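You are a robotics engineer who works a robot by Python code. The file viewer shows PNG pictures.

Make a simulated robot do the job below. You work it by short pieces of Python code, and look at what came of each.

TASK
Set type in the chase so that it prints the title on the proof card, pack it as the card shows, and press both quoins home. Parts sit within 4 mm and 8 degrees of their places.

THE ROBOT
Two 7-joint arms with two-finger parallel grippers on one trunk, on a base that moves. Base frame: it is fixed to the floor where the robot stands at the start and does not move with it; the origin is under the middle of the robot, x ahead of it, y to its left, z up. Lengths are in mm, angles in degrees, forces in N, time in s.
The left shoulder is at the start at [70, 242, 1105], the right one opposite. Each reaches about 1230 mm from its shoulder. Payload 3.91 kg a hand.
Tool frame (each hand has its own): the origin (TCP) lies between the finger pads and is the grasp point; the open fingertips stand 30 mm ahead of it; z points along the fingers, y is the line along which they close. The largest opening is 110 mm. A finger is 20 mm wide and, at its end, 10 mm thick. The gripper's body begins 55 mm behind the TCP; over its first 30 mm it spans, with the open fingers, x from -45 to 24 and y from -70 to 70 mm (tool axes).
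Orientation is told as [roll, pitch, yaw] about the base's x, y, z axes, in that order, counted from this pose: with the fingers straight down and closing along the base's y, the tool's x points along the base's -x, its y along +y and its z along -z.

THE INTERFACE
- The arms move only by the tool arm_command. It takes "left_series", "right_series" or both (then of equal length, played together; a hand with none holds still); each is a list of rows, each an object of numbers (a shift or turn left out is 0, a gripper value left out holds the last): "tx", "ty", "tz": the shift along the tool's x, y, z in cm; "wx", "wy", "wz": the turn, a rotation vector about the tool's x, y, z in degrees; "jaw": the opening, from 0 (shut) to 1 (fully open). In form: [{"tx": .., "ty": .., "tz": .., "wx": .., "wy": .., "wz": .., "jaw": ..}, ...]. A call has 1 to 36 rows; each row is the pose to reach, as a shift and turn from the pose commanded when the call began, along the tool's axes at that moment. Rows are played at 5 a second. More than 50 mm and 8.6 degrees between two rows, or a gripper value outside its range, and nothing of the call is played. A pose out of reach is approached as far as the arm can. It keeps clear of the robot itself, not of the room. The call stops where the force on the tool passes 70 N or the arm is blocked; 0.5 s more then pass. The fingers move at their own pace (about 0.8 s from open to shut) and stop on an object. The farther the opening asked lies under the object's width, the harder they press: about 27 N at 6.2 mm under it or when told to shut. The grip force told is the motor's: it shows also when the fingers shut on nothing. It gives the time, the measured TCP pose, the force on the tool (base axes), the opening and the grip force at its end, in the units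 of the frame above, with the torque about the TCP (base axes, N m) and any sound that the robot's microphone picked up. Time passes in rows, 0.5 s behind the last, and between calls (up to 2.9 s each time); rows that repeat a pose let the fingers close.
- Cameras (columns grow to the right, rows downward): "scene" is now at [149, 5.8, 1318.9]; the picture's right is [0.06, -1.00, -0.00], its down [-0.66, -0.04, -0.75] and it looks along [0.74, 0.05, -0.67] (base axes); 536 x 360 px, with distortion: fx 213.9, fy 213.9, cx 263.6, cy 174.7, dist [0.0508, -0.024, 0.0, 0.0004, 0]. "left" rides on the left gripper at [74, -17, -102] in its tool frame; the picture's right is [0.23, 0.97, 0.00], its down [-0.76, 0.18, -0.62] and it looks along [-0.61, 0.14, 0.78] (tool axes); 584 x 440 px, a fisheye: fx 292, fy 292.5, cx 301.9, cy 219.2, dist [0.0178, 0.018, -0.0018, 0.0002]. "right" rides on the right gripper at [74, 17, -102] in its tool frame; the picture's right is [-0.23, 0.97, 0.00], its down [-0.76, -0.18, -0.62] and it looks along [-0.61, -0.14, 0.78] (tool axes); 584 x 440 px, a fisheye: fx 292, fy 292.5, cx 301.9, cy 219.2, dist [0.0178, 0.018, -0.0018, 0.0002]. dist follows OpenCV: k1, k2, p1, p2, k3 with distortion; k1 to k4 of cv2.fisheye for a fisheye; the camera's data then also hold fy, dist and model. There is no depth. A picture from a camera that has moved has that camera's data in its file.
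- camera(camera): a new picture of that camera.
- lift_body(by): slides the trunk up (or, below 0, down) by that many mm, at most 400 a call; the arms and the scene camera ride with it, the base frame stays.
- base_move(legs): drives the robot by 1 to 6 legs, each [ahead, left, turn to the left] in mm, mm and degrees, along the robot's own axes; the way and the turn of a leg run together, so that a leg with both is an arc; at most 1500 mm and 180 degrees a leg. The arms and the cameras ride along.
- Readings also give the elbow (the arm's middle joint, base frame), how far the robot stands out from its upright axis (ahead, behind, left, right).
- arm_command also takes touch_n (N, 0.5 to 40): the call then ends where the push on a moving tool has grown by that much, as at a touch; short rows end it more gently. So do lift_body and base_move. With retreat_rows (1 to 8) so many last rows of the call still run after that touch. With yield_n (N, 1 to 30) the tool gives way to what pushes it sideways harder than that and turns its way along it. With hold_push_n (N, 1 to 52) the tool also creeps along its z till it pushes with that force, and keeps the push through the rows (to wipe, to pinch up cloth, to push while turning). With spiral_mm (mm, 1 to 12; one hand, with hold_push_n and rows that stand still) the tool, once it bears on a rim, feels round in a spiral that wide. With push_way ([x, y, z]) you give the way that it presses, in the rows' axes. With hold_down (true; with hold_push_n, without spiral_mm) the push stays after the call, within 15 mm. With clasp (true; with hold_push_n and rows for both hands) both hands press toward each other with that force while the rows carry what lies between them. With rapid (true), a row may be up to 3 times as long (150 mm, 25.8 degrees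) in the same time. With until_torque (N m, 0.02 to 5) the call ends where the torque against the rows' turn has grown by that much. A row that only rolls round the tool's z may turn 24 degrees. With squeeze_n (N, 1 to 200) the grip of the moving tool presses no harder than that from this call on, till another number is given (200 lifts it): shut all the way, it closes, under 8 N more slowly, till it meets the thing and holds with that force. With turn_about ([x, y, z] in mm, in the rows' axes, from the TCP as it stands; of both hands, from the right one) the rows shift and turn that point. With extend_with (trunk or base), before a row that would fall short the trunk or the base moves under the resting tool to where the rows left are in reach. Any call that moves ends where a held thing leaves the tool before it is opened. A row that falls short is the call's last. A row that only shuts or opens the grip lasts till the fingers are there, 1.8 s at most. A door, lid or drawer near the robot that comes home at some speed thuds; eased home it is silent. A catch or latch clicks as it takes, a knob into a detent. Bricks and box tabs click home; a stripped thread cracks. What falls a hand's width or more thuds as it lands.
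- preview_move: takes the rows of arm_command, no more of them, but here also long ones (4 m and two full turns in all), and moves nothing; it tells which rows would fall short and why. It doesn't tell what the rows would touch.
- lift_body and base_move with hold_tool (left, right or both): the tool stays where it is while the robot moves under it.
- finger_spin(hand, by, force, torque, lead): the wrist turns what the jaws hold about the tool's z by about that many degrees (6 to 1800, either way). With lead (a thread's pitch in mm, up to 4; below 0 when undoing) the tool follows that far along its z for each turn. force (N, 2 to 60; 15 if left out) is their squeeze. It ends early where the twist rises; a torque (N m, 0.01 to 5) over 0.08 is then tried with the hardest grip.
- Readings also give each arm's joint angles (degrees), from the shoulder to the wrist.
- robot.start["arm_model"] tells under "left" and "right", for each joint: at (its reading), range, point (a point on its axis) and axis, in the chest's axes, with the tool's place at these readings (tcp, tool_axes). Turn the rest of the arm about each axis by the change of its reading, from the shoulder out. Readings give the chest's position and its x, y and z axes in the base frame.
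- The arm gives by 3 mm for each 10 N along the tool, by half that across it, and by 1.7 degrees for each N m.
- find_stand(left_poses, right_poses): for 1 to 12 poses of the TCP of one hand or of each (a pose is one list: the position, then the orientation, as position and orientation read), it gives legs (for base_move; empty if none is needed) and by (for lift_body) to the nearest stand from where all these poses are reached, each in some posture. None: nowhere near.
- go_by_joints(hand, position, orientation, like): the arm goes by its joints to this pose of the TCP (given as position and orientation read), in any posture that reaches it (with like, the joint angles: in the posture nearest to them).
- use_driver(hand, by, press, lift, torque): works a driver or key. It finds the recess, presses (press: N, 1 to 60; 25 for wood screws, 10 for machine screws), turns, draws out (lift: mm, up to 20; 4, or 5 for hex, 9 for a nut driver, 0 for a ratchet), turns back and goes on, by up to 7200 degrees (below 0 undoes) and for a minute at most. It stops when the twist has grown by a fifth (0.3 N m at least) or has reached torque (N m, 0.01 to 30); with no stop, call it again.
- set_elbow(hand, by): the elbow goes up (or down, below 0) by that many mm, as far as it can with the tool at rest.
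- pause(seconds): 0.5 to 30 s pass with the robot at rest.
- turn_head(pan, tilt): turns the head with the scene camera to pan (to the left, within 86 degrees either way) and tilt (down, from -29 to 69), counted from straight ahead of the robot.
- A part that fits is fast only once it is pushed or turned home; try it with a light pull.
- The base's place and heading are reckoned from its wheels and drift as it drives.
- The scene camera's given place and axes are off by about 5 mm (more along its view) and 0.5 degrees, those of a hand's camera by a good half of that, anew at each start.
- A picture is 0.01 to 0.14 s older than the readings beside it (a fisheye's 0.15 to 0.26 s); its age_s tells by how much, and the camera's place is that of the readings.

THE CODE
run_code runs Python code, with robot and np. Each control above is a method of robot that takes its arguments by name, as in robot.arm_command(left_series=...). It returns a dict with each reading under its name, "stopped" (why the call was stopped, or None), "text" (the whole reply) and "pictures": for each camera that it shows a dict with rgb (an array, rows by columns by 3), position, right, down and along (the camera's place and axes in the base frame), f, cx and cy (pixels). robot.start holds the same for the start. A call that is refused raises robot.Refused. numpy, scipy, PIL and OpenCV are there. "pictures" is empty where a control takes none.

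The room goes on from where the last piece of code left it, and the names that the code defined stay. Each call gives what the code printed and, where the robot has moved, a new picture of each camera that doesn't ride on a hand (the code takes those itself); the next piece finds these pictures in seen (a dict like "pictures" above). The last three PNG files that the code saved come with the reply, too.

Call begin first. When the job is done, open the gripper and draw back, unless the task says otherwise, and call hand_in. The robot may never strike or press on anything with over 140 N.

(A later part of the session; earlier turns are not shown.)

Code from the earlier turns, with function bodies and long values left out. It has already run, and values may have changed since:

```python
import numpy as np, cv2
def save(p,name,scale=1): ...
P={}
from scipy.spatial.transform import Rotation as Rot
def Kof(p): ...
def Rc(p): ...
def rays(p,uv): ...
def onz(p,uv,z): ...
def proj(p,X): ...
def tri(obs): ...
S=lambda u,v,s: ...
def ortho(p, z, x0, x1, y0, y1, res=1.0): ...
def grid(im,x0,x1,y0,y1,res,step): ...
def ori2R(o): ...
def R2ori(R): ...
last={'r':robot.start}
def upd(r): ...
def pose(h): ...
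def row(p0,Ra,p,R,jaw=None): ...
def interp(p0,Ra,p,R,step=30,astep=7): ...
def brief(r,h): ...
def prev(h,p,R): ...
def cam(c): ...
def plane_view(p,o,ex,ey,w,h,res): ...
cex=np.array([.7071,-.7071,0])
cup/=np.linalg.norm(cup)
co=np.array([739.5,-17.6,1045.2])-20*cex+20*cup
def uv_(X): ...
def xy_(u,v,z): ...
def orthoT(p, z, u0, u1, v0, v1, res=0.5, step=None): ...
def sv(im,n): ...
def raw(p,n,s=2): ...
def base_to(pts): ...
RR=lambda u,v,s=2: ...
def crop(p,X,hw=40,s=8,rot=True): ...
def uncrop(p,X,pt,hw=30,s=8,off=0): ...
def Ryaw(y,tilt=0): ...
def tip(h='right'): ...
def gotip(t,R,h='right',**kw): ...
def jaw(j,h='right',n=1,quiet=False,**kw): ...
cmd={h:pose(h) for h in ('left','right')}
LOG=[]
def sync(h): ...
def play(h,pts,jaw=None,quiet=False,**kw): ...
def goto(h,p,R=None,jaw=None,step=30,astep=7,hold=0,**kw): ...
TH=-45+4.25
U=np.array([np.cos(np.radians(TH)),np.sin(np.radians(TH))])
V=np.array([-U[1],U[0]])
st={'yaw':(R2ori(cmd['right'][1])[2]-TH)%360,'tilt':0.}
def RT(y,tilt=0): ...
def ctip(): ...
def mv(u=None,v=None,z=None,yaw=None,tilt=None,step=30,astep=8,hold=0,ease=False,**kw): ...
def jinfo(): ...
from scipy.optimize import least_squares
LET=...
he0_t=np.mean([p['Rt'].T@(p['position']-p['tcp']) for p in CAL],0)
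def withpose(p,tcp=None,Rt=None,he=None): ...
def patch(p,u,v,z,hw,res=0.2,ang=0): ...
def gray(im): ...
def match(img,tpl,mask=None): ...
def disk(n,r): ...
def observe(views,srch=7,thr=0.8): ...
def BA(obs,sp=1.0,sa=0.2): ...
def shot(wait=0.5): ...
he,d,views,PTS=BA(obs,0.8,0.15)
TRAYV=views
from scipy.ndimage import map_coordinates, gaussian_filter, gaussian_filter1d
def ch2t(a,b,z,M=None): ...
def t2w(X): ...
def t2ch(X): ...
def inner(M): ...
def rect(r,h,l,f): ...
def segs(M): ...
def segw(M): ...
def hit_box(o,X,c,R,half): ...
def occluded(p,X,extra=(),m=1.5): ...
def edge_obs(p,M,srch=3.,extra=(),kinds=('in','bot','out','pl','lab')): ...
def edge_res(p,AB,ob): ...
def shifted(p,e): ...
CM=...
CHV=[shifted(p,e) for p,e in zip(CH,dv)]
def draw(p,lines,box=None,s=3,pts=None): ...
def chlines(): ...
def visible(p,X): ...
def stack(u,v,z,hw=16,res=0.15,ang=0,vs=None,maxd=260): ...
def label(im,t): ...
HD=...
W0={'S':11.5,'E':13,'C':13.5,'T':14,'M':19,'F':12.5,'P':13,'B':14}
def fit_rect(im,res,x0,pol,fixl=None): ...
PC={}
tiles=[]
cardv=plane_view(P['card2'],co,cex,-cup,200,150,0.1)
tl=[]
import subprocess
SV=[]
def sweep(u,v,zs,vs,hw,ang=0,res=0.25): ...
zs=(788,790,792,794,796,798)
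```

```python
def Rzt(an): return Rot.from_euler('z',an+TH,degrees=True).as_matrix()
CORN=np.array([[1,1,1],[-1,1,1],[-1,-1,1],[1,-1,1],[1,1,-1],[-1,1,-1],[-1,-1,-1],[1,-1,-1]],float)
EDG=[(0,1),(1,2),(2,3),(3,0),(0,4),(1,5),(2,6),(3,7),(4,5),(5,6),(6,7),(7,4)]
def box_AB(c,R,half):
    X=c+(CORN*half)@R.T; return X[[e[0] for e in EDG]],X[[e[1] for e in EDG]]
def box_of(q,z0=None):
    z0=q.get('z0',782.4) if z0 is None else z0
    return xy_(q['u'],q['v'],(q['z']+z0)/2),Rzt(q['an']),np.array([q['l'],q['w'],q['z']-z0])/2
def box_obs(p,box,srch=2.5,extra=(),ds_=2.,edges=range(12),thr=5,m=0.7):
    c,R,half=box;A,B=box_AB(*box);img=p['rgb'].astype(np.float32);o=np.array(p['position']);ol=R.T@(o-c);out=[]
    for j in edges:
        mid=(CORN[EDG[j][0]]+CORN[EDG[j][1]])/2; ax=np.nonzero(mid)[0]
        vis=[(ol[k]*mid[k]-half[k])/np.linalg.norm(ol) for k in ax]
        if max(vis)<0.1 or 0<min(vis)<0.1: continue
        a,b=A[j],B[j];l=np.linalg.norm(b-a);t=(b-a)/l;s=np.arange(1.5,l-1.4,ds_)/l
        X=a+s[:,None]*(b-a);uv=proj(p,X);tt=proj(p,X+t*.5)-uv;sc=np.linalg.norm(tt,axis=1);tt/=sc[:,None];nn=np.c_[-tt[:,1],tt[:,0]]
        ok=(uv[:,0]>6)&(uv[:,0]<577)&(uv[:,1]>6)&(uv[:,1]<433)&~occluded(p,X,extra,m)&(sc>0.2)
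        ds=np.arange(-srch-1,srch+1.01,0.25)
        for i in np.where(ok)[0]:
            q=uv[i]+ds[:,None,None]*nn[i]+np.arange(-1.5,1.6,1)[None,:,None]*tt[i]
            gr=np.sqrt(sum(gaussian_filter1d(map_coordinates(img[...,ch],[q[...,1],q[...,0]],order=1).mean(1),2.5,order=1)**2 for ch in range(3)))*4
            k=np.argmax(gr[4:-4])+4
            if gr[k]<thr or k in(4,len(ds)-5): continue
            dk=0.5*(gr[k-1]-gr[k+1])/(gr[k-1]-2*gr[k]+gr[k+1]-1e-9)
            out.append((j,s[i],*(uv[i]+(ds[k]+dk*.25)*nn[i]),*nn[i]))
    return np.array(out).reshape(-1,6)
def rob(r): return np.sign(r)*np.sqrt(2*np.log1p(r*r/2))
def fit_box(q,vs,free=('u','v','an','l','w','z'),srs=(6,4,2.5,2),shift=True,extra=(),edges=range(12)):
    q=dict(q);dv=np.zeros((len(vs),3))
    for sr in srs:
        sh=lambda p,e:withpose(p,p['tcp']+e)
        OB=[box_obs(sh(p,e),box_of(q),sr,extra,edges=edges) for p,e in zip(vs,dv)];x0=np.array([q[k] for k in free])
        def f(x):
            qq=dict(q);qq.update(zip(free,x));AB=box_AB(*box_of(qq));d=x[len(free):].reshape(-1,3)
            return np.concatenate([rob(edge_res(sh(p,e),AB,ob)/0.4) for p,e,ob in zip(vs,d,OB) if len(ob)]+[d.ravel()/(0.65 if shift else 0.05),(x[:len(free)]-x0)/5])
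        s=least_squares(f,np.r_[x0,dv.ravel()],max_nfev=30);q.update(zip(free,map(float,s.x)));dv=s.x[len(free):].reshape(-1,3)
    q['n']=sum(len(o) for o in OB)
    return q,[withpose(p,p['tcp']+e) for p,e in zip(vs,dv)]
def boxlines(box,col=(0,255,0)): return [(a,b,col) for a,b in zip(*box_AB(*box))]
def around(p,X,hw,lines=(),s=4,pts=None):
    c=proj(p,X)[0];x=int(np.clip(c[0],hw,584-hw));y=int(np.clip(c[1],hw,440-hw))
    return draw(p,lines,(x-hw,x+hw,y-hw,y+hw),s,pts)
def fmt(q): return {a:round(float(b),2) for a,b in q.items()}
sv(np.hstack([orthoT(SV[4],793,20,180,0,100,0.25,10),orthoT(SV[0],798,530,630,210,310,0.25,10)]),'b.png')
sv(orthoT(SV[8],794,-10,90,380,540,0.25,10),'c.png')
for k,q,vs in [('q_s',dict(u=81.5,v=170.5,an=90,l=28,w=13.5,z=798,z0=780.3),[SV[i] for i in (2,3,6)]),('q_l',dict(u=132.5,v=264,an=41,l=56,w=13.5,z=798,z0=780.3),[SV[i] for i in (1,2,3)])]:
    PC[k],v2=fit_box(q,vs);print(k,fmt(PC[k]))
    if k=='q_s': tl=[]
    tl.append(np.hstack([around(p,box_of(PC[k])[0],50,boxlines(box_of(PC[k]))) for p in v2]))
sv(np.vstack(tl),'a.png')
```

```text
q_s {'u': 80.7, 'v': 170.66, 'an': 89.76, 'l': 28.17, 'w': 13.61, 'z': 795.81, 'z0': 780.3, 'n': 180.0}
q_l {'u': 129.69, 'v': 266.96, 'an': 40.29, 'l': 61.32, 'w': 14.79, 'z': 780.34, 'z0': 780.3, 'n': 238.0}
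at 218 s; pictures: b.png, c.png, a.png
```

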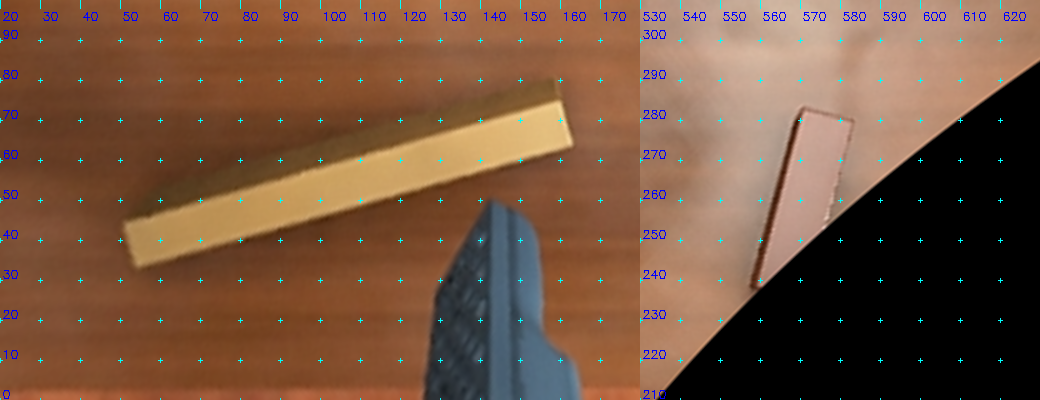

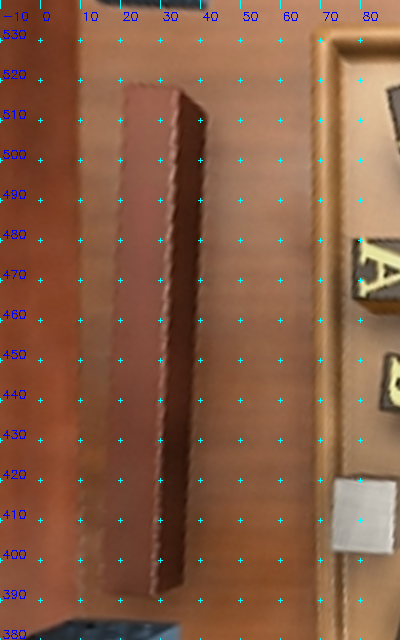

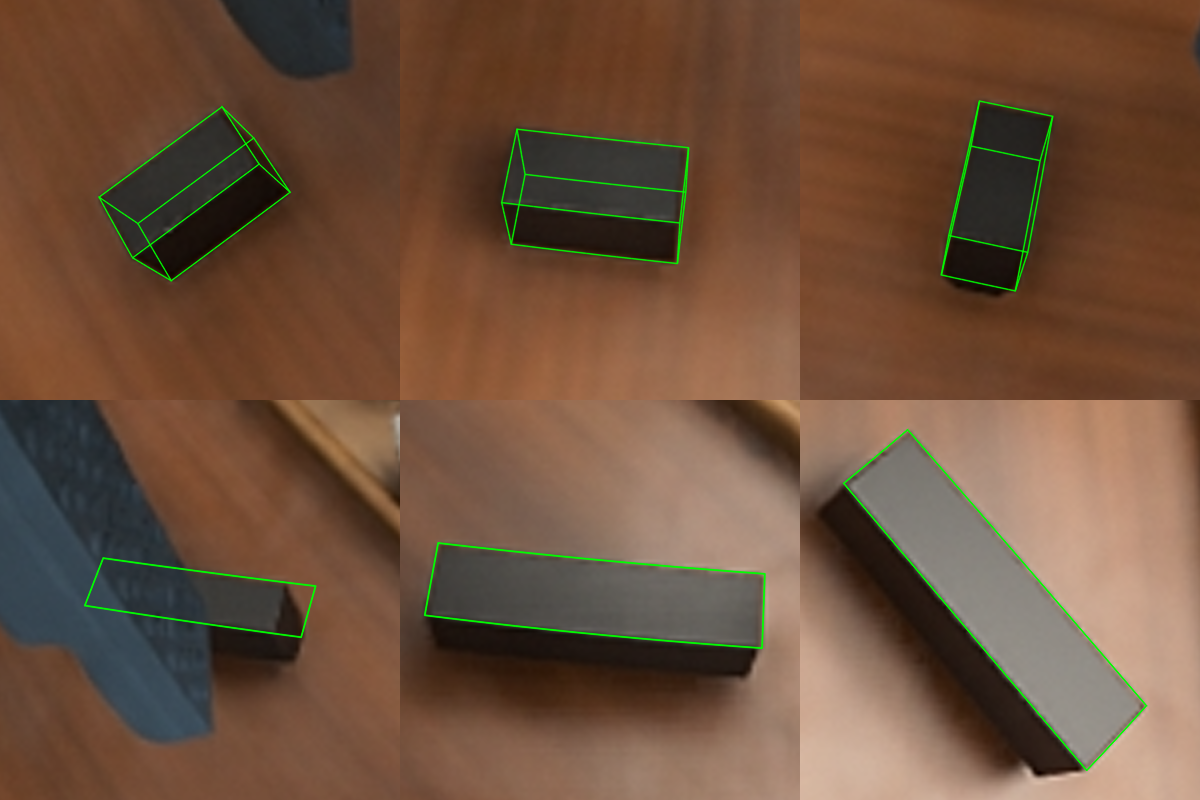

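```python
tl=[]
for k,q,vs,ed in [('q_s',dict(u=81.5,v=170.5,an=90,l=28,w=13.5,z=798,z0=780.3),[SV[i] for i in (2,3,6)],range(4)),('q_l',dict(u=132,v=265,an=40.3,l=56,w=13.5,z=798,z0=780.3),[SV[i] for i in (2,3,7)],range(4)),
  ('reg',dict(u=107,v=54,an=15.8,l=113,w=12,z=793,z0=780.3),[SV[i] for i in (3,4,5)],range(12)),
  ('foot',dict(u=24.8,v=454.5,an=87.3,l=129,w=14,z=794,z0=780.3),[SV[i] for i in (7,8,9)],range(12)),
  ('side',dict(u=571,v=258,an=77,l=47,w=14,z=798,z0=780.3),[SV[0],CHV[3],CHV[4]],range(12))]:
    PC[k],v2=fit_box(q,vs,srs=(3,2,1.5),edges=ed);print(k,fmt(PC[k]))
    hw=100 if k in('reg','foot') else 50
    tl.append(np.hstack([around(p,box_of(PC[k])[0],hw,boxlines(box_of(PC[k])),200//hw) for p in v2]))
sv(np.vstack(tl[:2]),'a.png');sv(np.vstack(tl[2:]),'b.png')
```

```text
q_s {'u': 81.7, 'v': 171.39, 'an': 89.64, 'l': 27.98, 'w': 13.51, 'z': 798.51, 'z0': 780.3, 'n': 106.0}
q_l {'u': 131.45, 'v': 264.81, 'an': 39.17, 'l': 55.11, 'w': 13.44, 'z': 799.44, 'z0': 780.3, 'n': 15.0}
reg {'u': 106.9, 'v': 56.52, 'an': 15.91, 'l': 111.07, 'w': 11.61, 'z': 795.39, 'z0': 780.3, 'n': 422.0}
foot {'u': 24.55, 'v': 455.15, 'an': 87.31, 'l': 127.99, 'w': 13.96, 'z': 794.77, 'z0': 780.3, 'n': 577.0}
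side {'u': 568.02, 'v': 259.02, 'an': 74.83, 'l': 46.89, 'w': 16.82, 'z': 801.48, 'z0': 780.3, 'n': 62.0}
at 218 s; pictures: a.png, b.png
```

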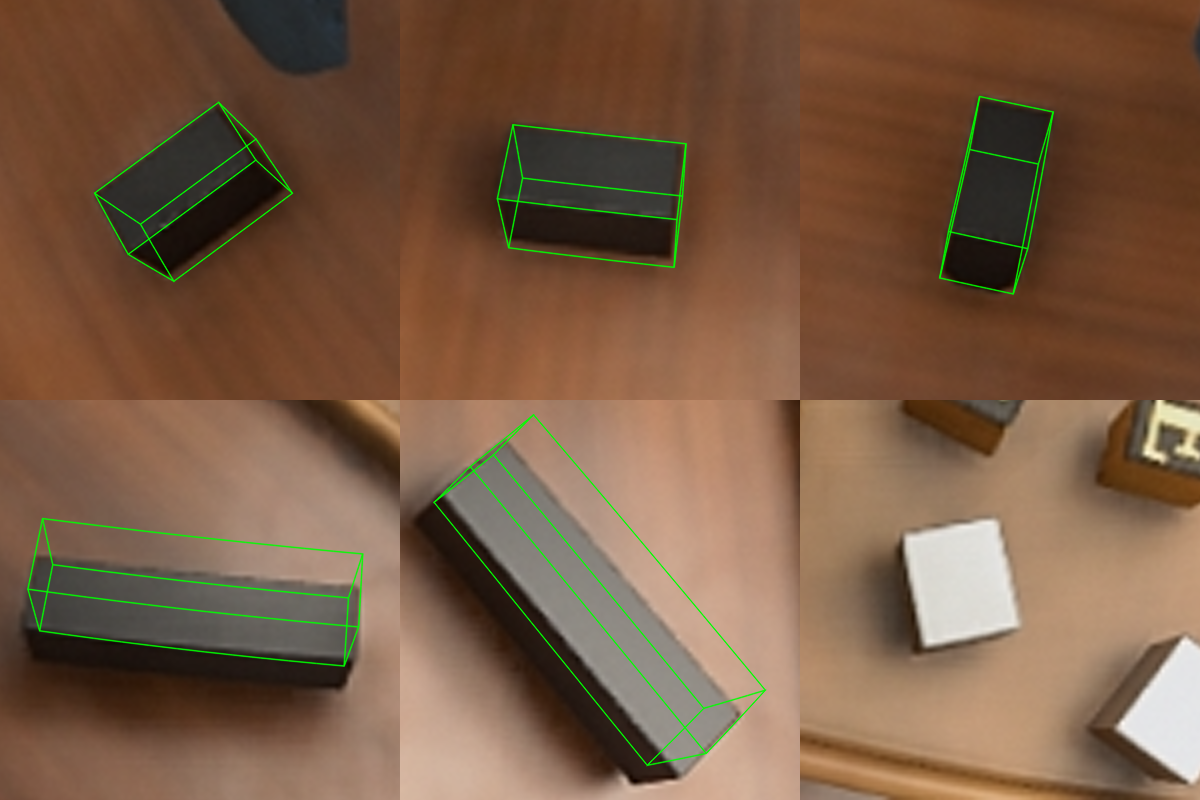

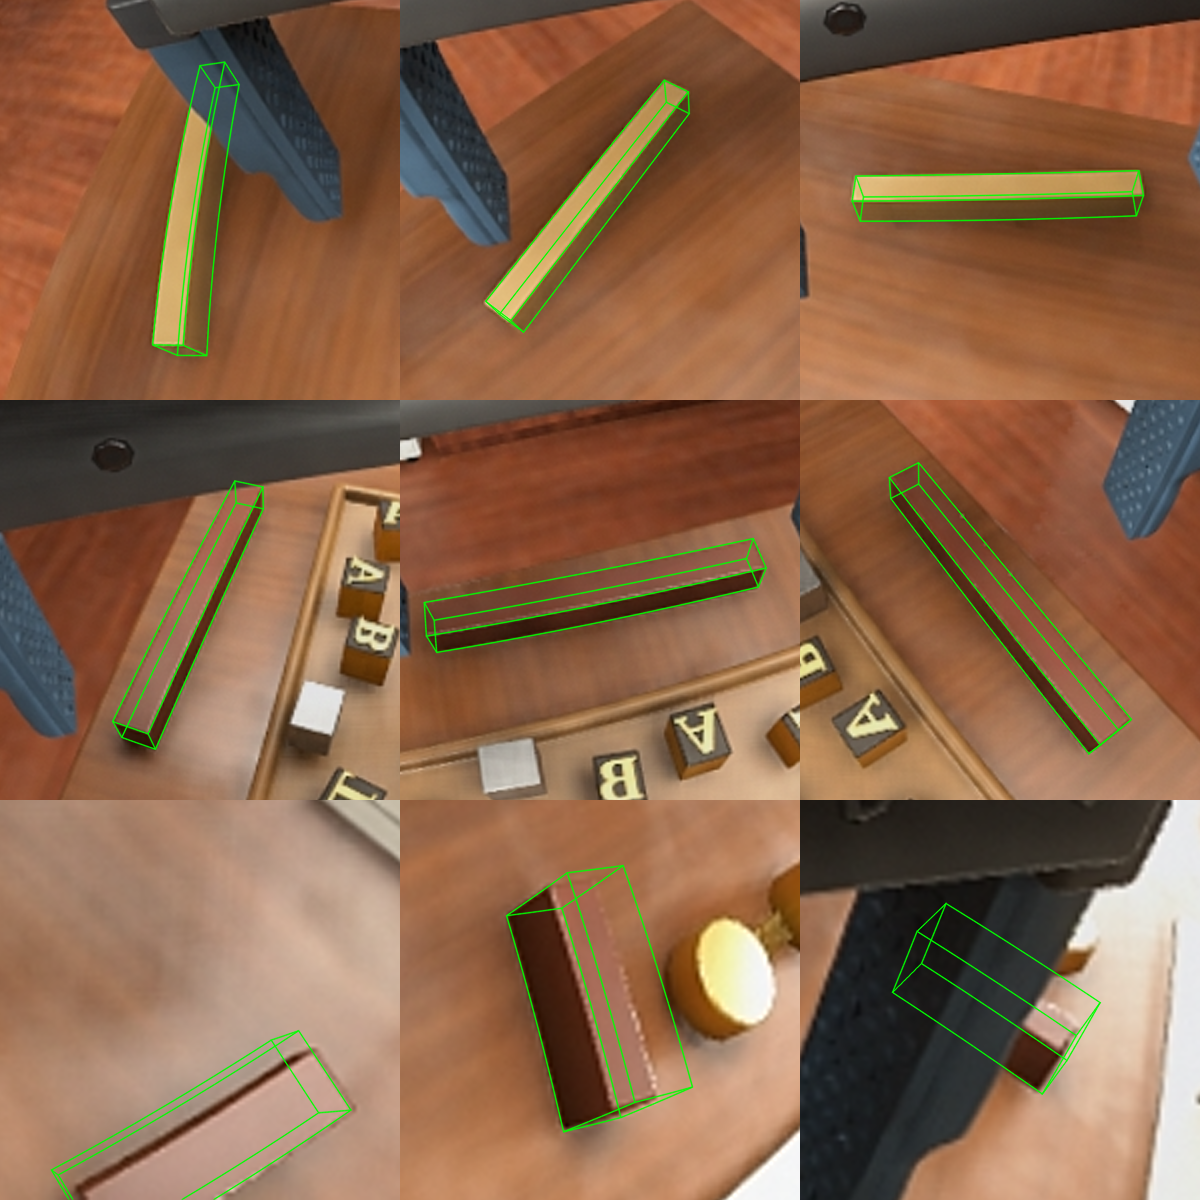

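```python
_play=play
def play(h,pts,jaw=None,quiet=False,**kw):
    pts=list(pts)
    while pts:
        Ra=cmd[h][1];n=0
        while n<min(36,len(pts)) and Rot.from_matrix(Ra.T@pts[n][1]).magnitude()<np.radians(165): n+=1
        part,pts=pts[:n],pts[n:]
        r=_play(h,part,jaw,quiet or bool(pts),**kw)
        if r['stopped']: break
    return r
def prior_pose(p):
    # mean of the two independent position readings
    t2=p['campos']-p['Rt']@he0_t
    return withpose(p,(p['tcp']+t2)/2,p['Rt'])
def loc_chase(p,extra=(),verbose=False):
    p=prior_pose(p);e=np.zeros(6)
    for sr in (4,2.5,2):
        ob=edge_obs(shifted(p,e),CM,sr,extra);AB=segw(CM)
        f=lambda x:np.r_[rob(edge_res(shifted(p,x),AB,ob)/0.3)*0.35,x[:3]/0.6,x[3:]/0.06]
        e=least_squares(f,e,max_nfev=20).x
    q=shifted(p,e);q['res']=np.median(np.abs(edge_res(q,AB,ob)));q['n']=len(ob);q['e']=e;q['ob']=ob
    return q
def tipof(q): return uv_(q['tcp']+30*q['Rt'][:,2])
def angs(q):
    w=Rot.from_matrix(q['Rt']@q['cmd'][1].T).as_rotvec(degrees=True);return np.array([w[:2]@U,w[:2]@V,w[2]])
def f2(a): return np.round(np.array(a,float),2).tolist()
mv(z=880,quiet=True)
mv(200,330,880,180,quiet=True)
YP=180+CM['ang']
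mv(420,335,830,YP,jaw=0.2,quiet=True)
for d in [(0,0,-15),(0,0,-10),(1,0,0),(0.5,0,0),(0.3,0,0),(-0.5,0,0),(0,0.5,0),(0,-0.5,0),(0,0,-1),(0,0,-0.5),(0,0,0),(0,0,0)]:
    a=ctip()+d;mv(*a,step=5,quiet=True)
    q=loc_chase(shot());print(d,'seen-cmd',f2(tipof(q)-ctip()),f2(angs(q)),'e',f2(q['e']),q['n'],round(q['res'],2))
sv(draw(q,chlines(),(130,430,0,290),3,q['ob'][:,2:4]),'a.png')
```

```text
(0, 0, -15) seen-cmd [9.48, -13.3, -0.79] [0.01, 0.09, -2.38] e [-0.03, 0.08, -1.02, -0.0, -0.01, -0.04] 198 0.19
(0, 0, -10) seen-cmd [9.52, -13.39, -1.04] [0.01, 0.09, -2.38] e [0.24, 0.59, -0.87, 0.0, -0.01, -0.04] 190 0.16
(1, 0, 0) seen-cmd [9.36, -13.46, -0.62] [0.02, 0.09, -2.38] e [0.53, 0.83, 0.41, 0.01, -0.02, -0.03] 189 0.16
(0.5, 0, 0) seen-cmd [9.74, -13.35, -1.16] [0.01, 0.09, -2.38] e [-0.23, 0.6, -0.44, -0.0, -0.01, -0.04] 182 0.18
(0.3, 0, 0) seen-cmd [9.25, -13.31, -1.62] [0.01, 0.09, -2.38] e [-0.24, 0.6, -0.34, -0.0, -0.01, -0.04] 184 0.19
(-0.5, 0, 0) seen-cmd [9.75, -13.32, -1.6] [0.01, 0.09, -2.38] e [-0.25, 0.64, -0.37, 0.0, -0.01, -0.04] 179 0.19
(0, 0.5, 0) seen-cmd [9.76, -13.81, -1.6] [0.01, 0.09, -2.38] e [-0.23, 0.64, -0.38, -0.0, -0.01, -0.04] 183 0.18
(0, -0.5, 0) seen-cmd [9.76, -13.31, -1.6] [0.01, 0.09, -2.38] e [-0.23, 0.64, -0.38, -0.0, -0.01, -0.04] 182 0.18
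(0, 0, -1) seen-cmd [9.58, -13.27, -1.1] [0.01, 0.09, -2.38] e [0.05, -0.21, -0.82, -0.0, -0.01, -0.04] 188 0.18
(0, 0, -0.5) seen-cmd [10.42, -13.24, -1.21] [0.02, 0.09, -2.39] e [0.31, 0.26, -0.08, 0.0, -0.02, -0.04] 181 0.18
(0, 0, 0) seen-cmd [10.4, -13.22, -1.15] [0.02, 0.09, -2.38] e [0.3, 0.3, -0.03, 0.0, -0.02, -0.04] 178 0.17
(0, 0, 0) seen-cmd [10.41, -13.22, -1.16] [0.02, 0.09, -2.38] e [0.31, 0.29, -0.03, 0.0, -0.02, -0.04] 180 0.18
at 235 s; pictures: scene, a.png
```

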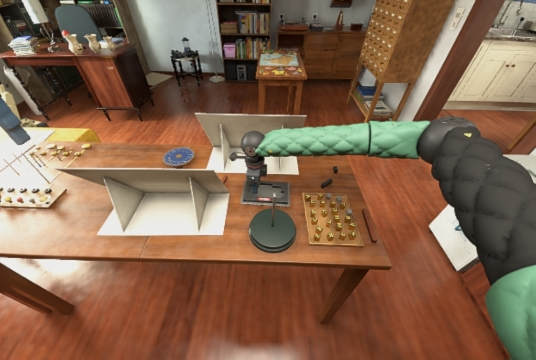

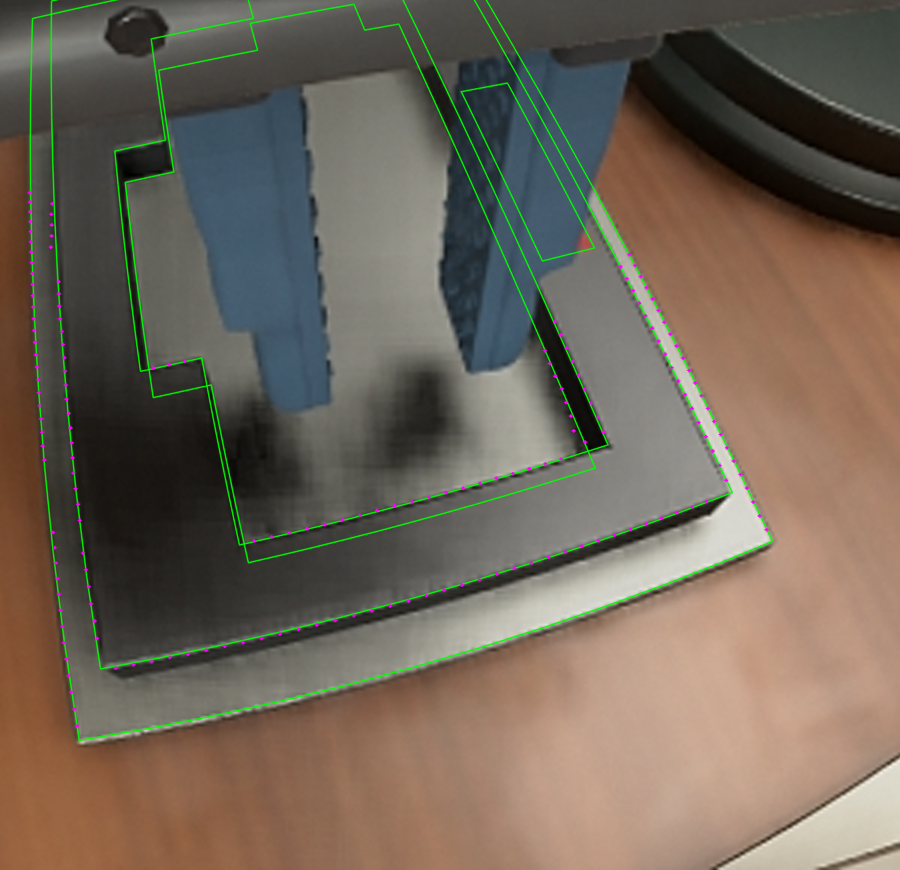

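```python
for l in LOG[-34:-10]: print(l[0],l[1],l[2],f2(l[3]))
print(last['r']['text'])
```

```text
right 171.3 [ 0.2  0.6 -4.1] [-0.08, 0.07, 0.15]
right 172.9 [ 1.9  0.6 -0.9] [-0.08, 0.07, 0.05]
right 175.3 [ 0.6 -0.  -2. ] [-0.03, 0.4, -0.15]
right 177.3 [-0.8 -0.8 -2.9] [0.2, 0.23, 0.15]
right 179.6 [ 0.1  1.  -2.9] [0.01, -0.2, -0.25]
right 184.0 [ 0.5  1.4 -2.9] [0.13, 0.15, 0.05]
right 186.4 [-0.2  0.1 -2.5] [0.13, 0.15, -0.15]
right 188.5 [ 1.8 -0.1 -1.1] [0.1, -0.01, 0.15]
right 189.9 [ 0.2 -0.7 -2.8] [0.1, -0.01, 0.05]
right 192.4 [ 2.  -0.3 -1.6] [0.19, 0.38, -0.25]
right 195.2 [-0.6  1.5  0.1] [0.18, 0.38, -0.15]
right 197.4 [ 2.4  0.5 -1.5] [0.18, 0.38, -0.15]
right 200.0 [-0.3  1.  -0.5] [-0.02, 0.22, -0.05]
right 202.1 [-0.2  0.7  0.5] [0.09, 0.03, 0.05]
right 204.9 [ 0.6  0.7 -1.7] [0.12, 0.08, -2.35]
right 206.8 [ 3.2  1.4 -0.6] [0.12, 0.08, -2.45]
right 212.5 [12.1  1.3 -0.6] [-0.04, -0.2, -2.45]
right 215.0 [13.6  3.9 -1.6] [0.06, 0.22, -2.35]
right 217.7 [15.1  2.1 -1.1] [0.18, 0.09, -2.35]
right 218.9 [14.7  1.2 -2.6] [0.13, 0.18, -2.55]
right 221.2 [11.2 -3.8 -0.3] [0.07, 0.07, -2.65]
right 223.5 [  8.9 -14.5  -1.6] [0.07, 0.21, -2.44]
right 224.6 [  9.8 -12.8   0.8] [0.07, 0.07, -2.34]
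right 226.0 [  9.7 -13.7   0.2] [0.07, 0.07, -2.44]
t: 235.0
left_position: [1517.4, -85.9, 1250.1]
left_orientation: [-0.3, 0.0, -129.1]
left_force: [-0.4, -0.3, -1.3]
left_mean force: [0.19, 0.1, -0.19]
left_moment: [0.04, 0.0, -0.04]
left_grip_width: 110.1
left_finger_force: 0.0
left_joint angles: [100.1, 88.3, -68.0, 132.5, 112.8, -112.3, 48.5]
left_elbow: [1972.5, -18.7, 1241.2]
right_position: [1004.7, -38.7, 832.3]
right_orientation: [0.0, -0.1, 135.0]
right_force: [0.1, 0.6, -0.8]
right_mean force: [0.0, 0.12, -0.23]
right_moment: [0.02, 0.01, 0.0]
right_grip_width: 22.5
right_finger_force: 0.1
right_joint angles: [82.6, 23.8, -100.8, 97.8, -99.1, 77.3, -8.0]
right_elbow: [745.2, 377.4, 1141.4]
trunk travel left (down, up): [-659.0, 281.0]
robot x, y, heading: [1437.7, 558.4, -128.8]
stands out: [796.0, 270.0, 871.0, 505.0]
chest position: [1435.5, 550.4, 1215.5]
chest axes: [[-0.6264, -0.7795, -0.0079], [0.7795, -0.6264, -0.0035], [-0.0022, -0.0083, 1.0]]
head pan, tilt: [0.0, 42.0]
at 235 s; pictures: none, as the robot has not moved
```

```python
def resync(q=None):
    p,R=(q['tcp'],q['Rt']) if q is not None else pose('right')
    cmd['right']=(np.array(p,float),R)
    y=R2ori(R)[2]-TH; st['yaw']=y+360*round((st['yaw']-y)/360)
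_mv=mv
def mv(*a,**k):
    r=_mv(*a,**k)
    if not isinstance(r,str):
        e=LOG[-1]
        if np.linalg.norm(e[2])>5 or np.linalg.norm(e[3])>0.8: print('RESYNC',e[2],f2(e[3]),last['r']['right_joint angles']);resync()
    return r
resync(q)
GZ=804.4
GT={k:gray(stack(q_['u'],q_['v'],GZ,8,0.2,q_['an']-90,maxd=280).mean(0)) for k,q_ in PC.items() if k in LET}
def gmask(k):
    g=np.arange(-40,41)*.2;A,B=np.meshgrid(g,g);return ((abs(A)<PC[k]['w']/2-0.2)&(abs(B)<7.8)).astype(np.float32)
def find_glyph(p,k,u,v,an,srch=3,z=GZ):
    dx,dy,s=match(gray(patch(p,u,v,z,8+srch,0.2,an-90)),GT[k],gmask(k))
    c,s_=np.cos(np.radians(an-90)),np.sin(np.radians(an-90));x,y=dx*.2,-dy*.2
    return u+c*x-s_*y,v+s_*x+c*y,s
def find_glyph_ang(p,k,u,v,an,srch=3,z=GZ,span=6):
    u,v,s=find_glyph(p,k,u,v,an,srch,z)
    A=np.arange(-span,span+.1,1.5);R_=[find_glyph(p,k,u,v,an+a,1,z) for a in A];sc=np.array([r[2] for r in R_]);i=int(np.clip(np.argmax(sc),2,len(A)-3))
    co_=np.polyfit(A[i-2:i+3],sc[i-2:i+3],2);a=float(np.clip(-co_[1]/2/co_[0],-span,span)) if co_[0]<0 else A[np.argmax(sc)]
    u,v,s=find_glyph(p,k,u,v,an+a,1,z);return u,v,an+a,s
INTRAY=set(LET)|{'sp1','sp2','sp3'}
def gvis(p,q_,z=GZ,r=5): return visible(p,[(q_['u']+a,q_['v']+b,z) for a in(-r,r) for b in(-r,r)])
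def loc_tray(p,skip=()):
    p=prior_pose(p);X=[];uv=[];names=[]
    for k in INTRAY:
        if k in skip or k not in GT or not gvis(p,PC[k]): continue
        u,v,s=find_glyph(p,k,PC[k]['u'],PC[k]['v'],PC[k]['an'])
        if s>0.8: X.append(xy_(PC[k]['u'],PC[k]['v'],GZ));uv.append(proj(p,xy_(u,v,GZ))[0]);names.append(k)
    if len(X)<3:
        p['n']=len(X);p['res']=9;p['e']=np.zeros(6);p['off']={};return p
    X=np.array(X);uv=np.array(uv)
    e=least_squares(lambda x:np.r_[rob((proj(shifted(p,x),X)-uv).ravel()/0.15),x[:3]/0.6,x[3:]/0.06],np.r_[np.median([X[i]-onz(p,uv[i],GZ) for i in range(len(X))],0),0,0,0],max_nfev=30).x
    q=shifted(p,e);r=np.linalg.norm(proj(q,X)-uv,axis=1);q['n']=len(X);q['res']=np.median(r);q['e']=e;q['off']={k:round(float(x),1) for k,x in zip(names,r) if x>0.7}
    return q
def poly_of(u,v,an,l,w):
    c,s=np.cos(np.radians(an)),np.sin(np.radians(an));return np.array([[u+c*a*l/2-s*b*w/2,v+s*a*l/2+c*b*w/2] for a,b in((1,1),(-1,1),(-1,-1),(1,-1))])
def pdist(P1,P2):
    best=-1e9
    for A,B in((P1,P2),(P2,P1)):
        for i in range(4):
            e=A[(i+1)%4]-A[i];n=np.array([e[1],-e[0]])/np.linalg.norm(e);best=max(best,((B-A[i])@n).min())
    return best
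def xdir(y): return -np.array([np.cos(np.radians(y)),np.sin(np.radians(y))])
def ydir(y): return np.array([-np.sin(np.radians(y)),np.cos(np.radians(y))])
def clearance(k,y,xo,op,others):
    q=PC[k];c=np.array([q['u'],q['v']])-xo*xdir(y);out=[]
    for s in(1,-1):
        f=poly_of(*(c+s*(op/2+5.25)*ydir(y)),y,20,10.5)
        out.append(min((round(pdist(f,poly_of(*(PC[o][a] for a in('u','v','an','l','w')))),1),o) for o in others if o!=k))
    return out
rem=set(INTRAY)
for k in ['sp2','C','A3','N','T','O','S2','sp3','D','A1','sp1','S1','E','R2','R1','A2']:
    y=(PC[k]['an']+90)%360;xo=10-PC[k]['w']/2+0.5
    print(k,round(y),[(float(a),b) for a,b in clearance(k,y,xo,23,rem)]);rem.discard(k)
```

```text
sp2 153 [(15.1, 'sp3'), (9.7, 'F')]
C 279 [(13.4, 'D'), (8.0, 'D')]
A3 285 [(14.0, 'U'), (16.2, 'U')]
N 140 [(30.8, 'F'), (4.7, 'P')]
T 254 [(3.0, 'F'), (7.9, 'sp1')]
O 120 [(4.1, 'G'), (13.4, 'D')]
S2 257 [(13.9, 'R2'), (5.6, 'R2')]
sp3 204 [(31.6, 'F'), (20.7, 'F')]
D 171 [(15.1, 'U'), (32.7, 'R2')]
A1 192 [(4.6, 'A2'), (20.3, 'S1')]
sp1 177 [(36.7, 'B'), (3.3, 'B')]
S1 68 [(25.9, 'M'), (5.8, 'R1')]
E 332 [(14.8, 'R2'), (5.8, 'H')]
R2 233 [(39.7, 'R1'), (6.2, 'R1')]
R1 13 [(40.2, 'M'), (26.3, 'M')]
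A2 89 [(12.8, 'B'), (13.6, 'M')]
at 235 s; pictures: none, as the robot has not moved
```

```python
def tray_boxes(skip=()): return [box_of(dict(PC[o],z=PC[o]['z']+(2 if o in GT else 0))) for o in INTRAY if o not in skip]
def measure(q,k,est=None,extra=(),srch=3):
    est=dict(est or PC[k])
    if k in GT:
        u,v,an,s=find_glyph_ang(q,k,est['u'],est['v'],est['an'],srch,est['z']+2);est.update(u=u,v=v,an=an,s=s)
    else:
        est,_=fit_box(est,[q],free=('u','v','an'),srs=(4,2.5,1.5),shift=False,extra=extra,edges=range(8));est['s']=est['n']
    return est
def grasp_pt(k,y,xo): return np.array([PC[k]['u'],PC[k]['v']])-xo*xdir(y)
def approach(k,y,zg,op=23,xo=None):
    xo=10-PC[k]['w']/2+0.6 if xo is None else xo
    if ctip()[2]<840: mv(z=845,quiet=True)
    g=grasp_pt(k,y,xo);mv(*g,845,y,jaw=op/110,step=40,quiet=True)
    mv(z=822,step=12,quiet=True)
    for z in (809,zg,zg,zg):
        q=loc_tray(shot(),skip=(k,));resync(q);m=measure(q,k,extra=tray_boxes((k,)))
        d=np.hypot(m['u']-PC[k]['u'],m['v']-PC[k]['v']);da=m['an']-PC[k]['an']
        e=tipof(q)-np.r_[grasp_pt(k,y,xo),zg]
        print(' ',k,'tip err',f2(e),'n',q['n'],'res %.2f'%q['res'],q['off'],'piece d %.2f da %.1f s %.2f'%(d,da,m['s']))
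        if d>1.5 or abs(da)>3 or m['s']<(0.7 if k in GT else 10):
            raw(q,'a.png');raise RuntimeError('piece not where expected')
        if abs(e[2])<0.5 and np.hypot(*e[:2])<0.7: break
        r=mv(*grasp_pt(k,y,xo),z,y,step=4,touch_n=4,quiet=True)
        if r['stopped']: raw(shot(),'a.png');raise RuntimeError('touch')
    H.update(k=k,y=y,xo=xo,zg=zg);return q
H={}
def virt(p,zt): return withpose(p,xy_(0,0,zt+30),RT(180))
def inhand(p):
    k=H['k'];q=virt(p,H['zt']);est=H.get('ih') or dict(PC[k],u=H['xo'],v=0,an=PC[k]['an']-H['y']+180)
    return measure(q,k,est),q
def grab(sq=12):
    k=H['k'];r=jaw(0,squeeze_n=sq,n=2,quiet=True)
    q=loc_tray(shot(),skip=(k,));resync(q);H['zt']=tipof(q)[2];H.pop('ih',None)
    print('  grip',r['right_grip_width'],r['right_finger_force'],'F',last['r'].get('right_mean force'),'zt %.2f'%H['zt'])
    if abs(r['right_grip_width']-17.5)>1.3: raw(q,'a.png');raise RuntimeError('grip width')
    INTRAY.discard(k)
    mv(z=H['zt']+12,step=4,quiet=True);mv(z=845,step=15,quiet=True)
    m,qv=inhand(shot());H['ih']=m;print('  in hand',fmt(m),'w',last['r']['right_grip_width'])
    return around(qv,box_of(m)[0],45,boxlines(box_of(m)),5)
q=approach('sp2',152.6,794.8);raw(q,'a.png')
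```

```text
sp2 tip err [-0.45, 0.46, 27.19] n 11 res 0.07 {} piece d 0.32 da -0.2 s 31.00
  sp2 tip err [0.44, -0.2, 14.59] n 10 res 0.10 {} piece d 0.31 da 0.3 s 31.00
  sp2 tip err [-0.59, 0.27, -0.09] n 9 res 0.08 {} piece d 0.45 da 1.4 s 29.00
at 243 s; pictures: scene, a.png
```

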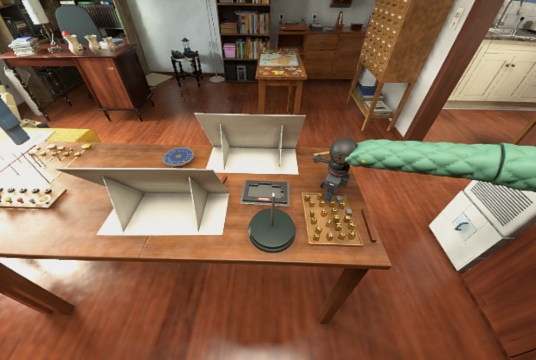

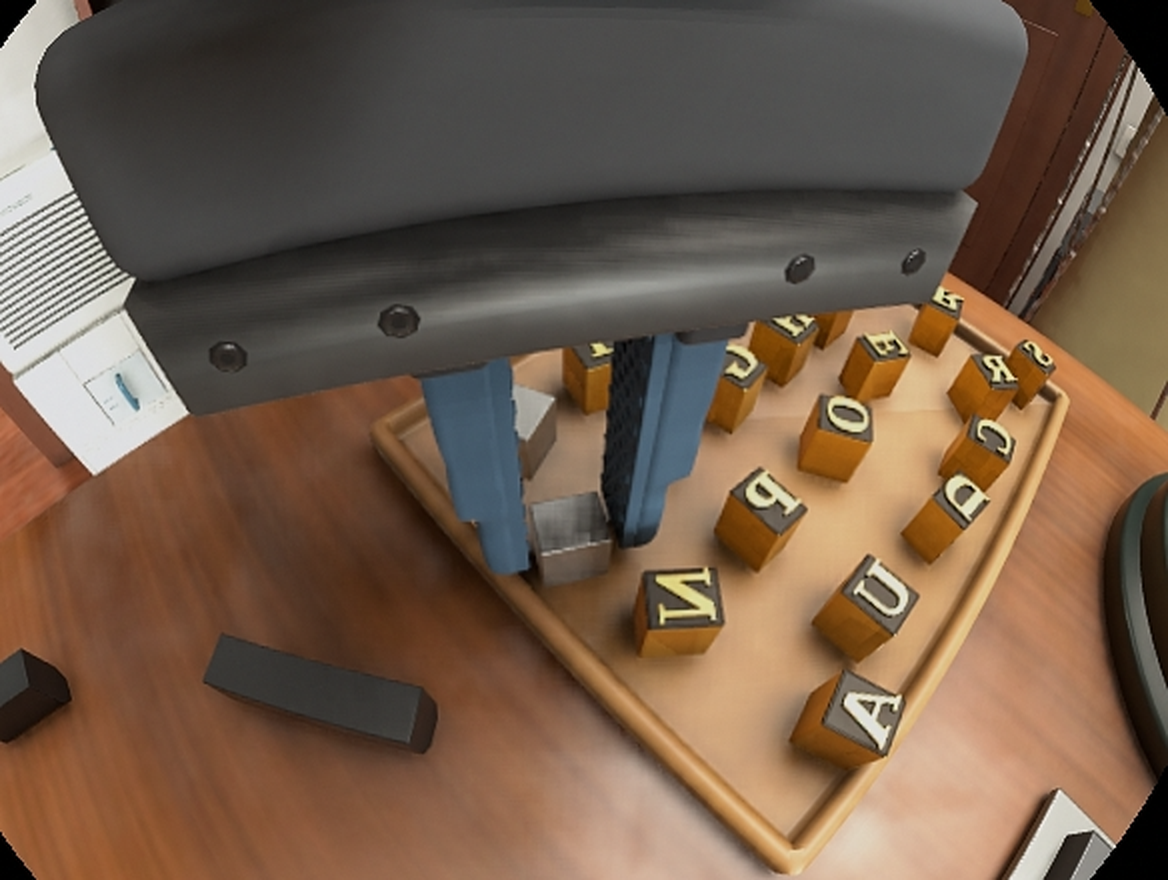

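```python
im=grab();sv(im,'a.png');print(last['r']['text'])
```

```text
grip 17.7 10.8 F [0.33, -0.02, 0.2] zt 794.55
  in hand {'u': 2.24, 'v': 0.24, 'an': 89.01, 'w': 15.0, 'l': 18.0, 'z': 800.4, 'n': 13.0, 's': 13.0} w 17.7
t: 246.8
left_position: [1517.4, -85.7, 1250.2]
left_orientation: [-0.3, -0.2, -129.0]
left_force: [-0.2, -0.1, 0.3]
left_mean force: [0.0, -0.04, -0.15]
left_moment: [-0.03, -0.01, 0.04]
left_grip_width: 110.1
left_finger_force: 0.0
left_joint angles: [99.9, 88.6, -68.2, 132.3, 112.5, -112.1, 48.0]
left_elbow: [1975.3, -19.8, 1237.0]
right_position: [794.9, 165.4, 874.2]
right_orientation: [0.0, 0.2, 111.6]
right_force: [-0.3, -0.4, 0.0]
right_mean force: [-0.05, 0.29, -0.31]
right_moment: [-0.01, 0.0, -0.02]
right_grip_width: 17.7
right_finger_force: 10.5
right_joint angles: [85.2, 53.3, -100.4, 111.1, -98.3, 77.4, -1.4]
right_elbow: [664.7, 641.7, 1181.6]
trunk travel left (down, up): [-659.0, 281.0]
robot x, y, heading: [1437.7, 558.4, -128.8]
stands out: [787.0, 270.0, 869.0, 740.0]
chest position: [1434.2, 552.2, 1216.3]
chest axes: [[-0.6264, -0.7795, -0.0069], [0.7795, -0.6264, -0.0013], [-0.0033, -0.0062, 1.0]]
head pan, tilt: [0.0, 42.0]
at 247 s; pictures: scene, a.png
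```

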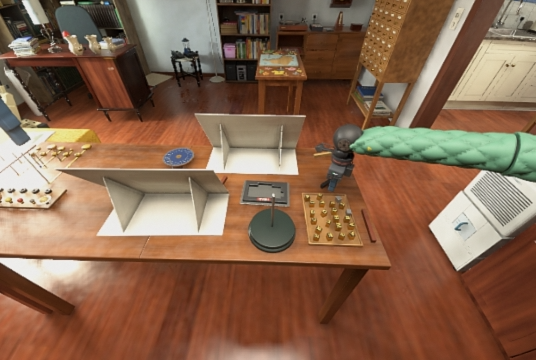

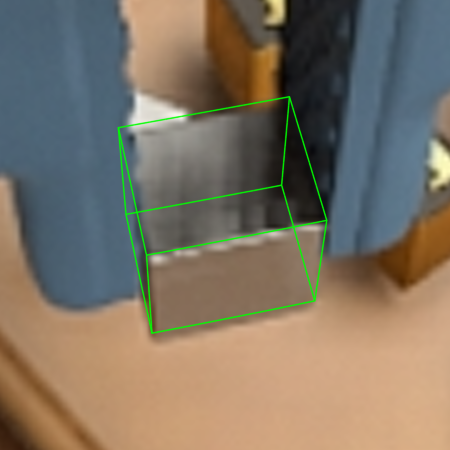

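```python
PLACED={}
def ch_boxes(skip=()): return [box_of(dict(m,z=m['z']+(2 if k in GT else 0))) for k,m in PLACED.items() if k not in skip]
def held_state(q):
    # pose of the held piece in table frame, from seen tool pose and in-hand offsets
    m=H['ih'];Rv=RT(180);loc=Rv.T@(xy_(m['u'],m['v'],m['z']-10)-xy_(0,0,H['zt']+30))
    c=uv_(q['tcp']+q['Rt']@loc);y=R2ori(q['Rt'])[2]-TH
    return dict(m,u=c[0],v=c[1],an=(m['an']+y-180+90)%360-90,z=c[2]+10,z0=c[2]+10-(m['z']-m.get('z0',782.4)),lift=c[2]+10-m['z'])
def tool_for(a,b,lift,an=90):
    m=H['ih'];y=180+(CM['ang']+an-m['an']);c,s=np.cos(np.radians(y-180)),np.sin(np.radians(y-180))
    t=ch2t(a,b,0);return t[0]-(c*m['u']-s*m['v']),t[1]-(s*m['u']+c*m['v']),H['zt']+lift,y
def see(wait=0.5):
    p=shot(wait);ex=ch_boxes()
    if H.get('ih'): ex=ex+[box_of(held_state(prior_pose(p)))]
    q=loc_chase(p,ex);resync(q);return q
def servo(a,b,lift,an=90,tol=(0.3,0.3,0.35),n=8,first=True,touch=4,step=3):
    for i in range(n):
        if first or i:
            r=mv(*tool_for(a,b,lift,an),step=step,touch_n=touch,quiet=True)
        q=see();h=held_state(q);c=t2ch([h['u'],h['v'],0]);e=np.array([c[0]-a,c[1]-b,h['lift']-lift]);ea=(h['an']-CM['ang']-an+90)%180-90
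        F=np.array(last['r']['right_mean force']);print('  servo',f2(e),'ang %.2f'%ea,'F',f2([F[:2]@U,F[:2]@V,F[2]]),'n',q['n'],'res %.2f'%q['res'],'w',q['w'])
        if (first or i) and r['stopped']: return q,False
        if (abs(e)<=tol).all() and abs(ea)<0.5: return q,True
    return q,False
def carry(a,b,an=90,z=845):
    t=tool_for(a,b,0,an);c=ctip()
    if c[0]<260: mv(230,min(c[1],345),z,t[3],step=35,quiet=True)
    mv(t[0],t[1],z,t[3],step=35,quiet=True)
def view(q,X=None,hw=80,s=6,held=True,lines=True):
    L=chlines()[:12] if lines else []
    if held and H.get('ih') and lines: L=L+boxlines(box_of(held_state(q)),(255,0,255))
    return around(q,q['tcp']+30*q['Rt'][:,2] if X is None else X,hw,L,s)
H['ih'].update(u=2.6,v=0.1,an=90)
carry(-10.5,-12)
mv(z=H['zt']+25,step=10,quiet=True);q=see()
q,ok=servo(-10.5,-12,13,tol=(.8,.8,1))
q,ok=servo(-10.5,-12,2,tol=(.8,.8,.6))
sv(view(q),'a.png')
```

```text
servo [-0.17, -0.01, 1.63] ang 0.11 F [-0.19, 0.06, -0.9] n 189 res 0.19 w 17.7
  servo [0.67, 0.06, -0.26] ang 0.10 F [-0.27, -0.04, -0.27] n 183 res 0.20 w 17.7
  servo [-0.87, -1.1, 0.31] ang 0.02 F [0.01, -0.19, -0.28] n 166 res 0.20 w 17.7
r t257 tip [446.2 339.  797.3] yaw137.4 err [ 0.3 -1.4  0.4] [0.1 0.  0. ] F [0.8, 0.1, 0.3] w 17.7 ff 10.1 STOP stopped in row 1 (right hand): the force on the tool changed by as much as was asked; the 
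  servo [-0.96, -0.79, 0.61] ang 0.02 F [-0.06, 0.01, -0.72] n 168 res 0.20 w 17.7
at 257 s; pictures: scene, a.png
```

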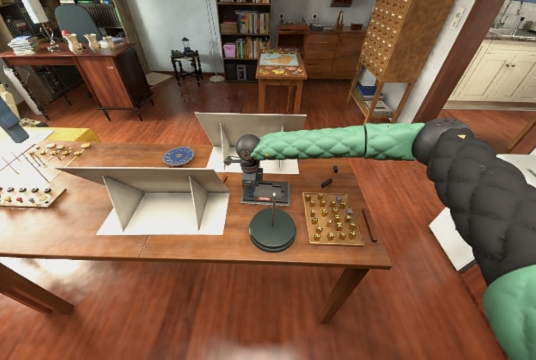

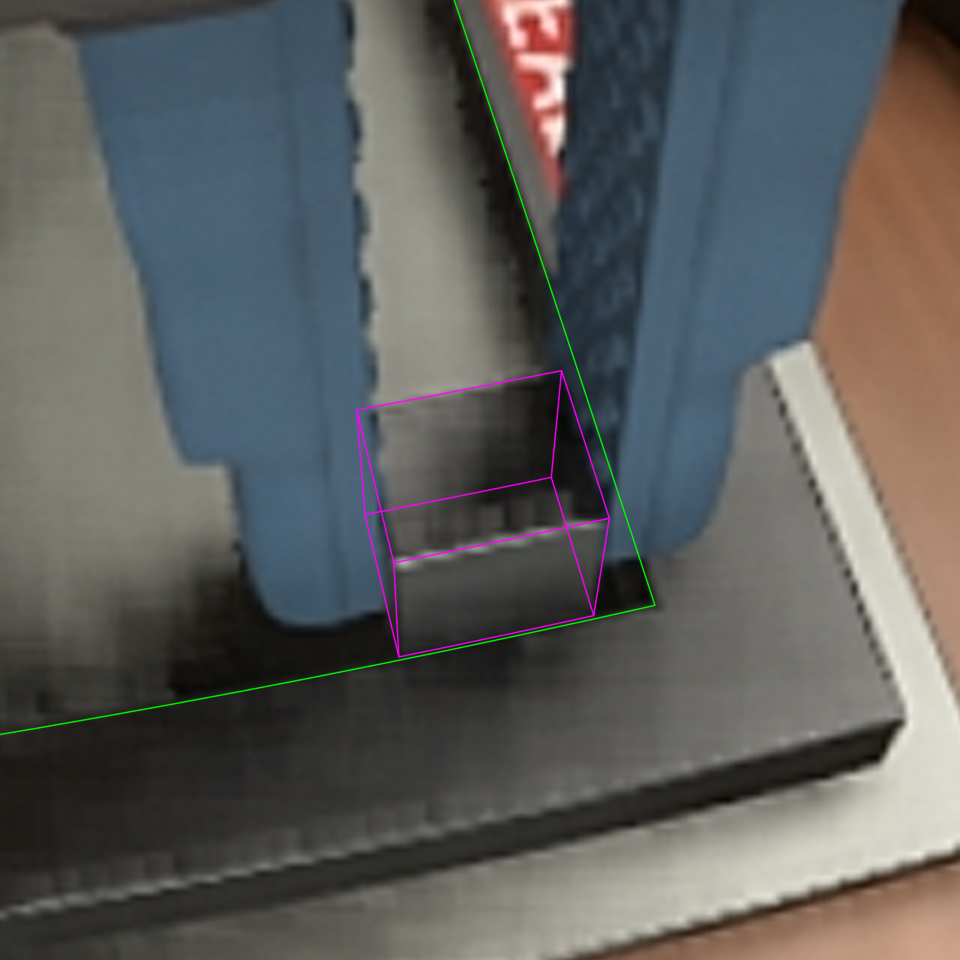

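```python
def status(q=None,wait=1.0):
    q=q or see(wait);F=np.array(last['r']['right_mean force'])
    s='tip '+str(f2(t2ch(tipof(q))))+' F '+str(f2([F[:2]@U,F[:2]@V,F[2]]))
    if H.get('ih'):
        h=held_state(q);s+=' held '+str(f2([*t2ch([h['u'],h['v'],0])[:2],h['lift']]))
    print(s);return q
def nudge(da=0,db=0,dz=0,**k):
    c=ctip();d=ch2t(da,db,0)-ch2t(0,0,0);return mv(c[0]+d[0],c[1]+d[1],c[2]+dz,quiet=True,**k)
for i in range(8):
    nudge(dz=-0.7);q=status()
    if last['r']['right_mean force'][2]>1.2: break
m,qv=inhand(q);print(fmt(m))
sv(view(q),'a.png')
```

```text
tip [-13.98, -13.03, 797.08] F [-0.17, -0.38, 1.49] held [-11.36, -12.93, 2.53]
{'u': 2.22, 'v': -0.04, 'an': 89.58, 'w': 15.0, 'l': 18.0, 'z': 800.4, 'n': 16.0, 's': 16.0}
at 259 s; pictures: scene, a.png
```

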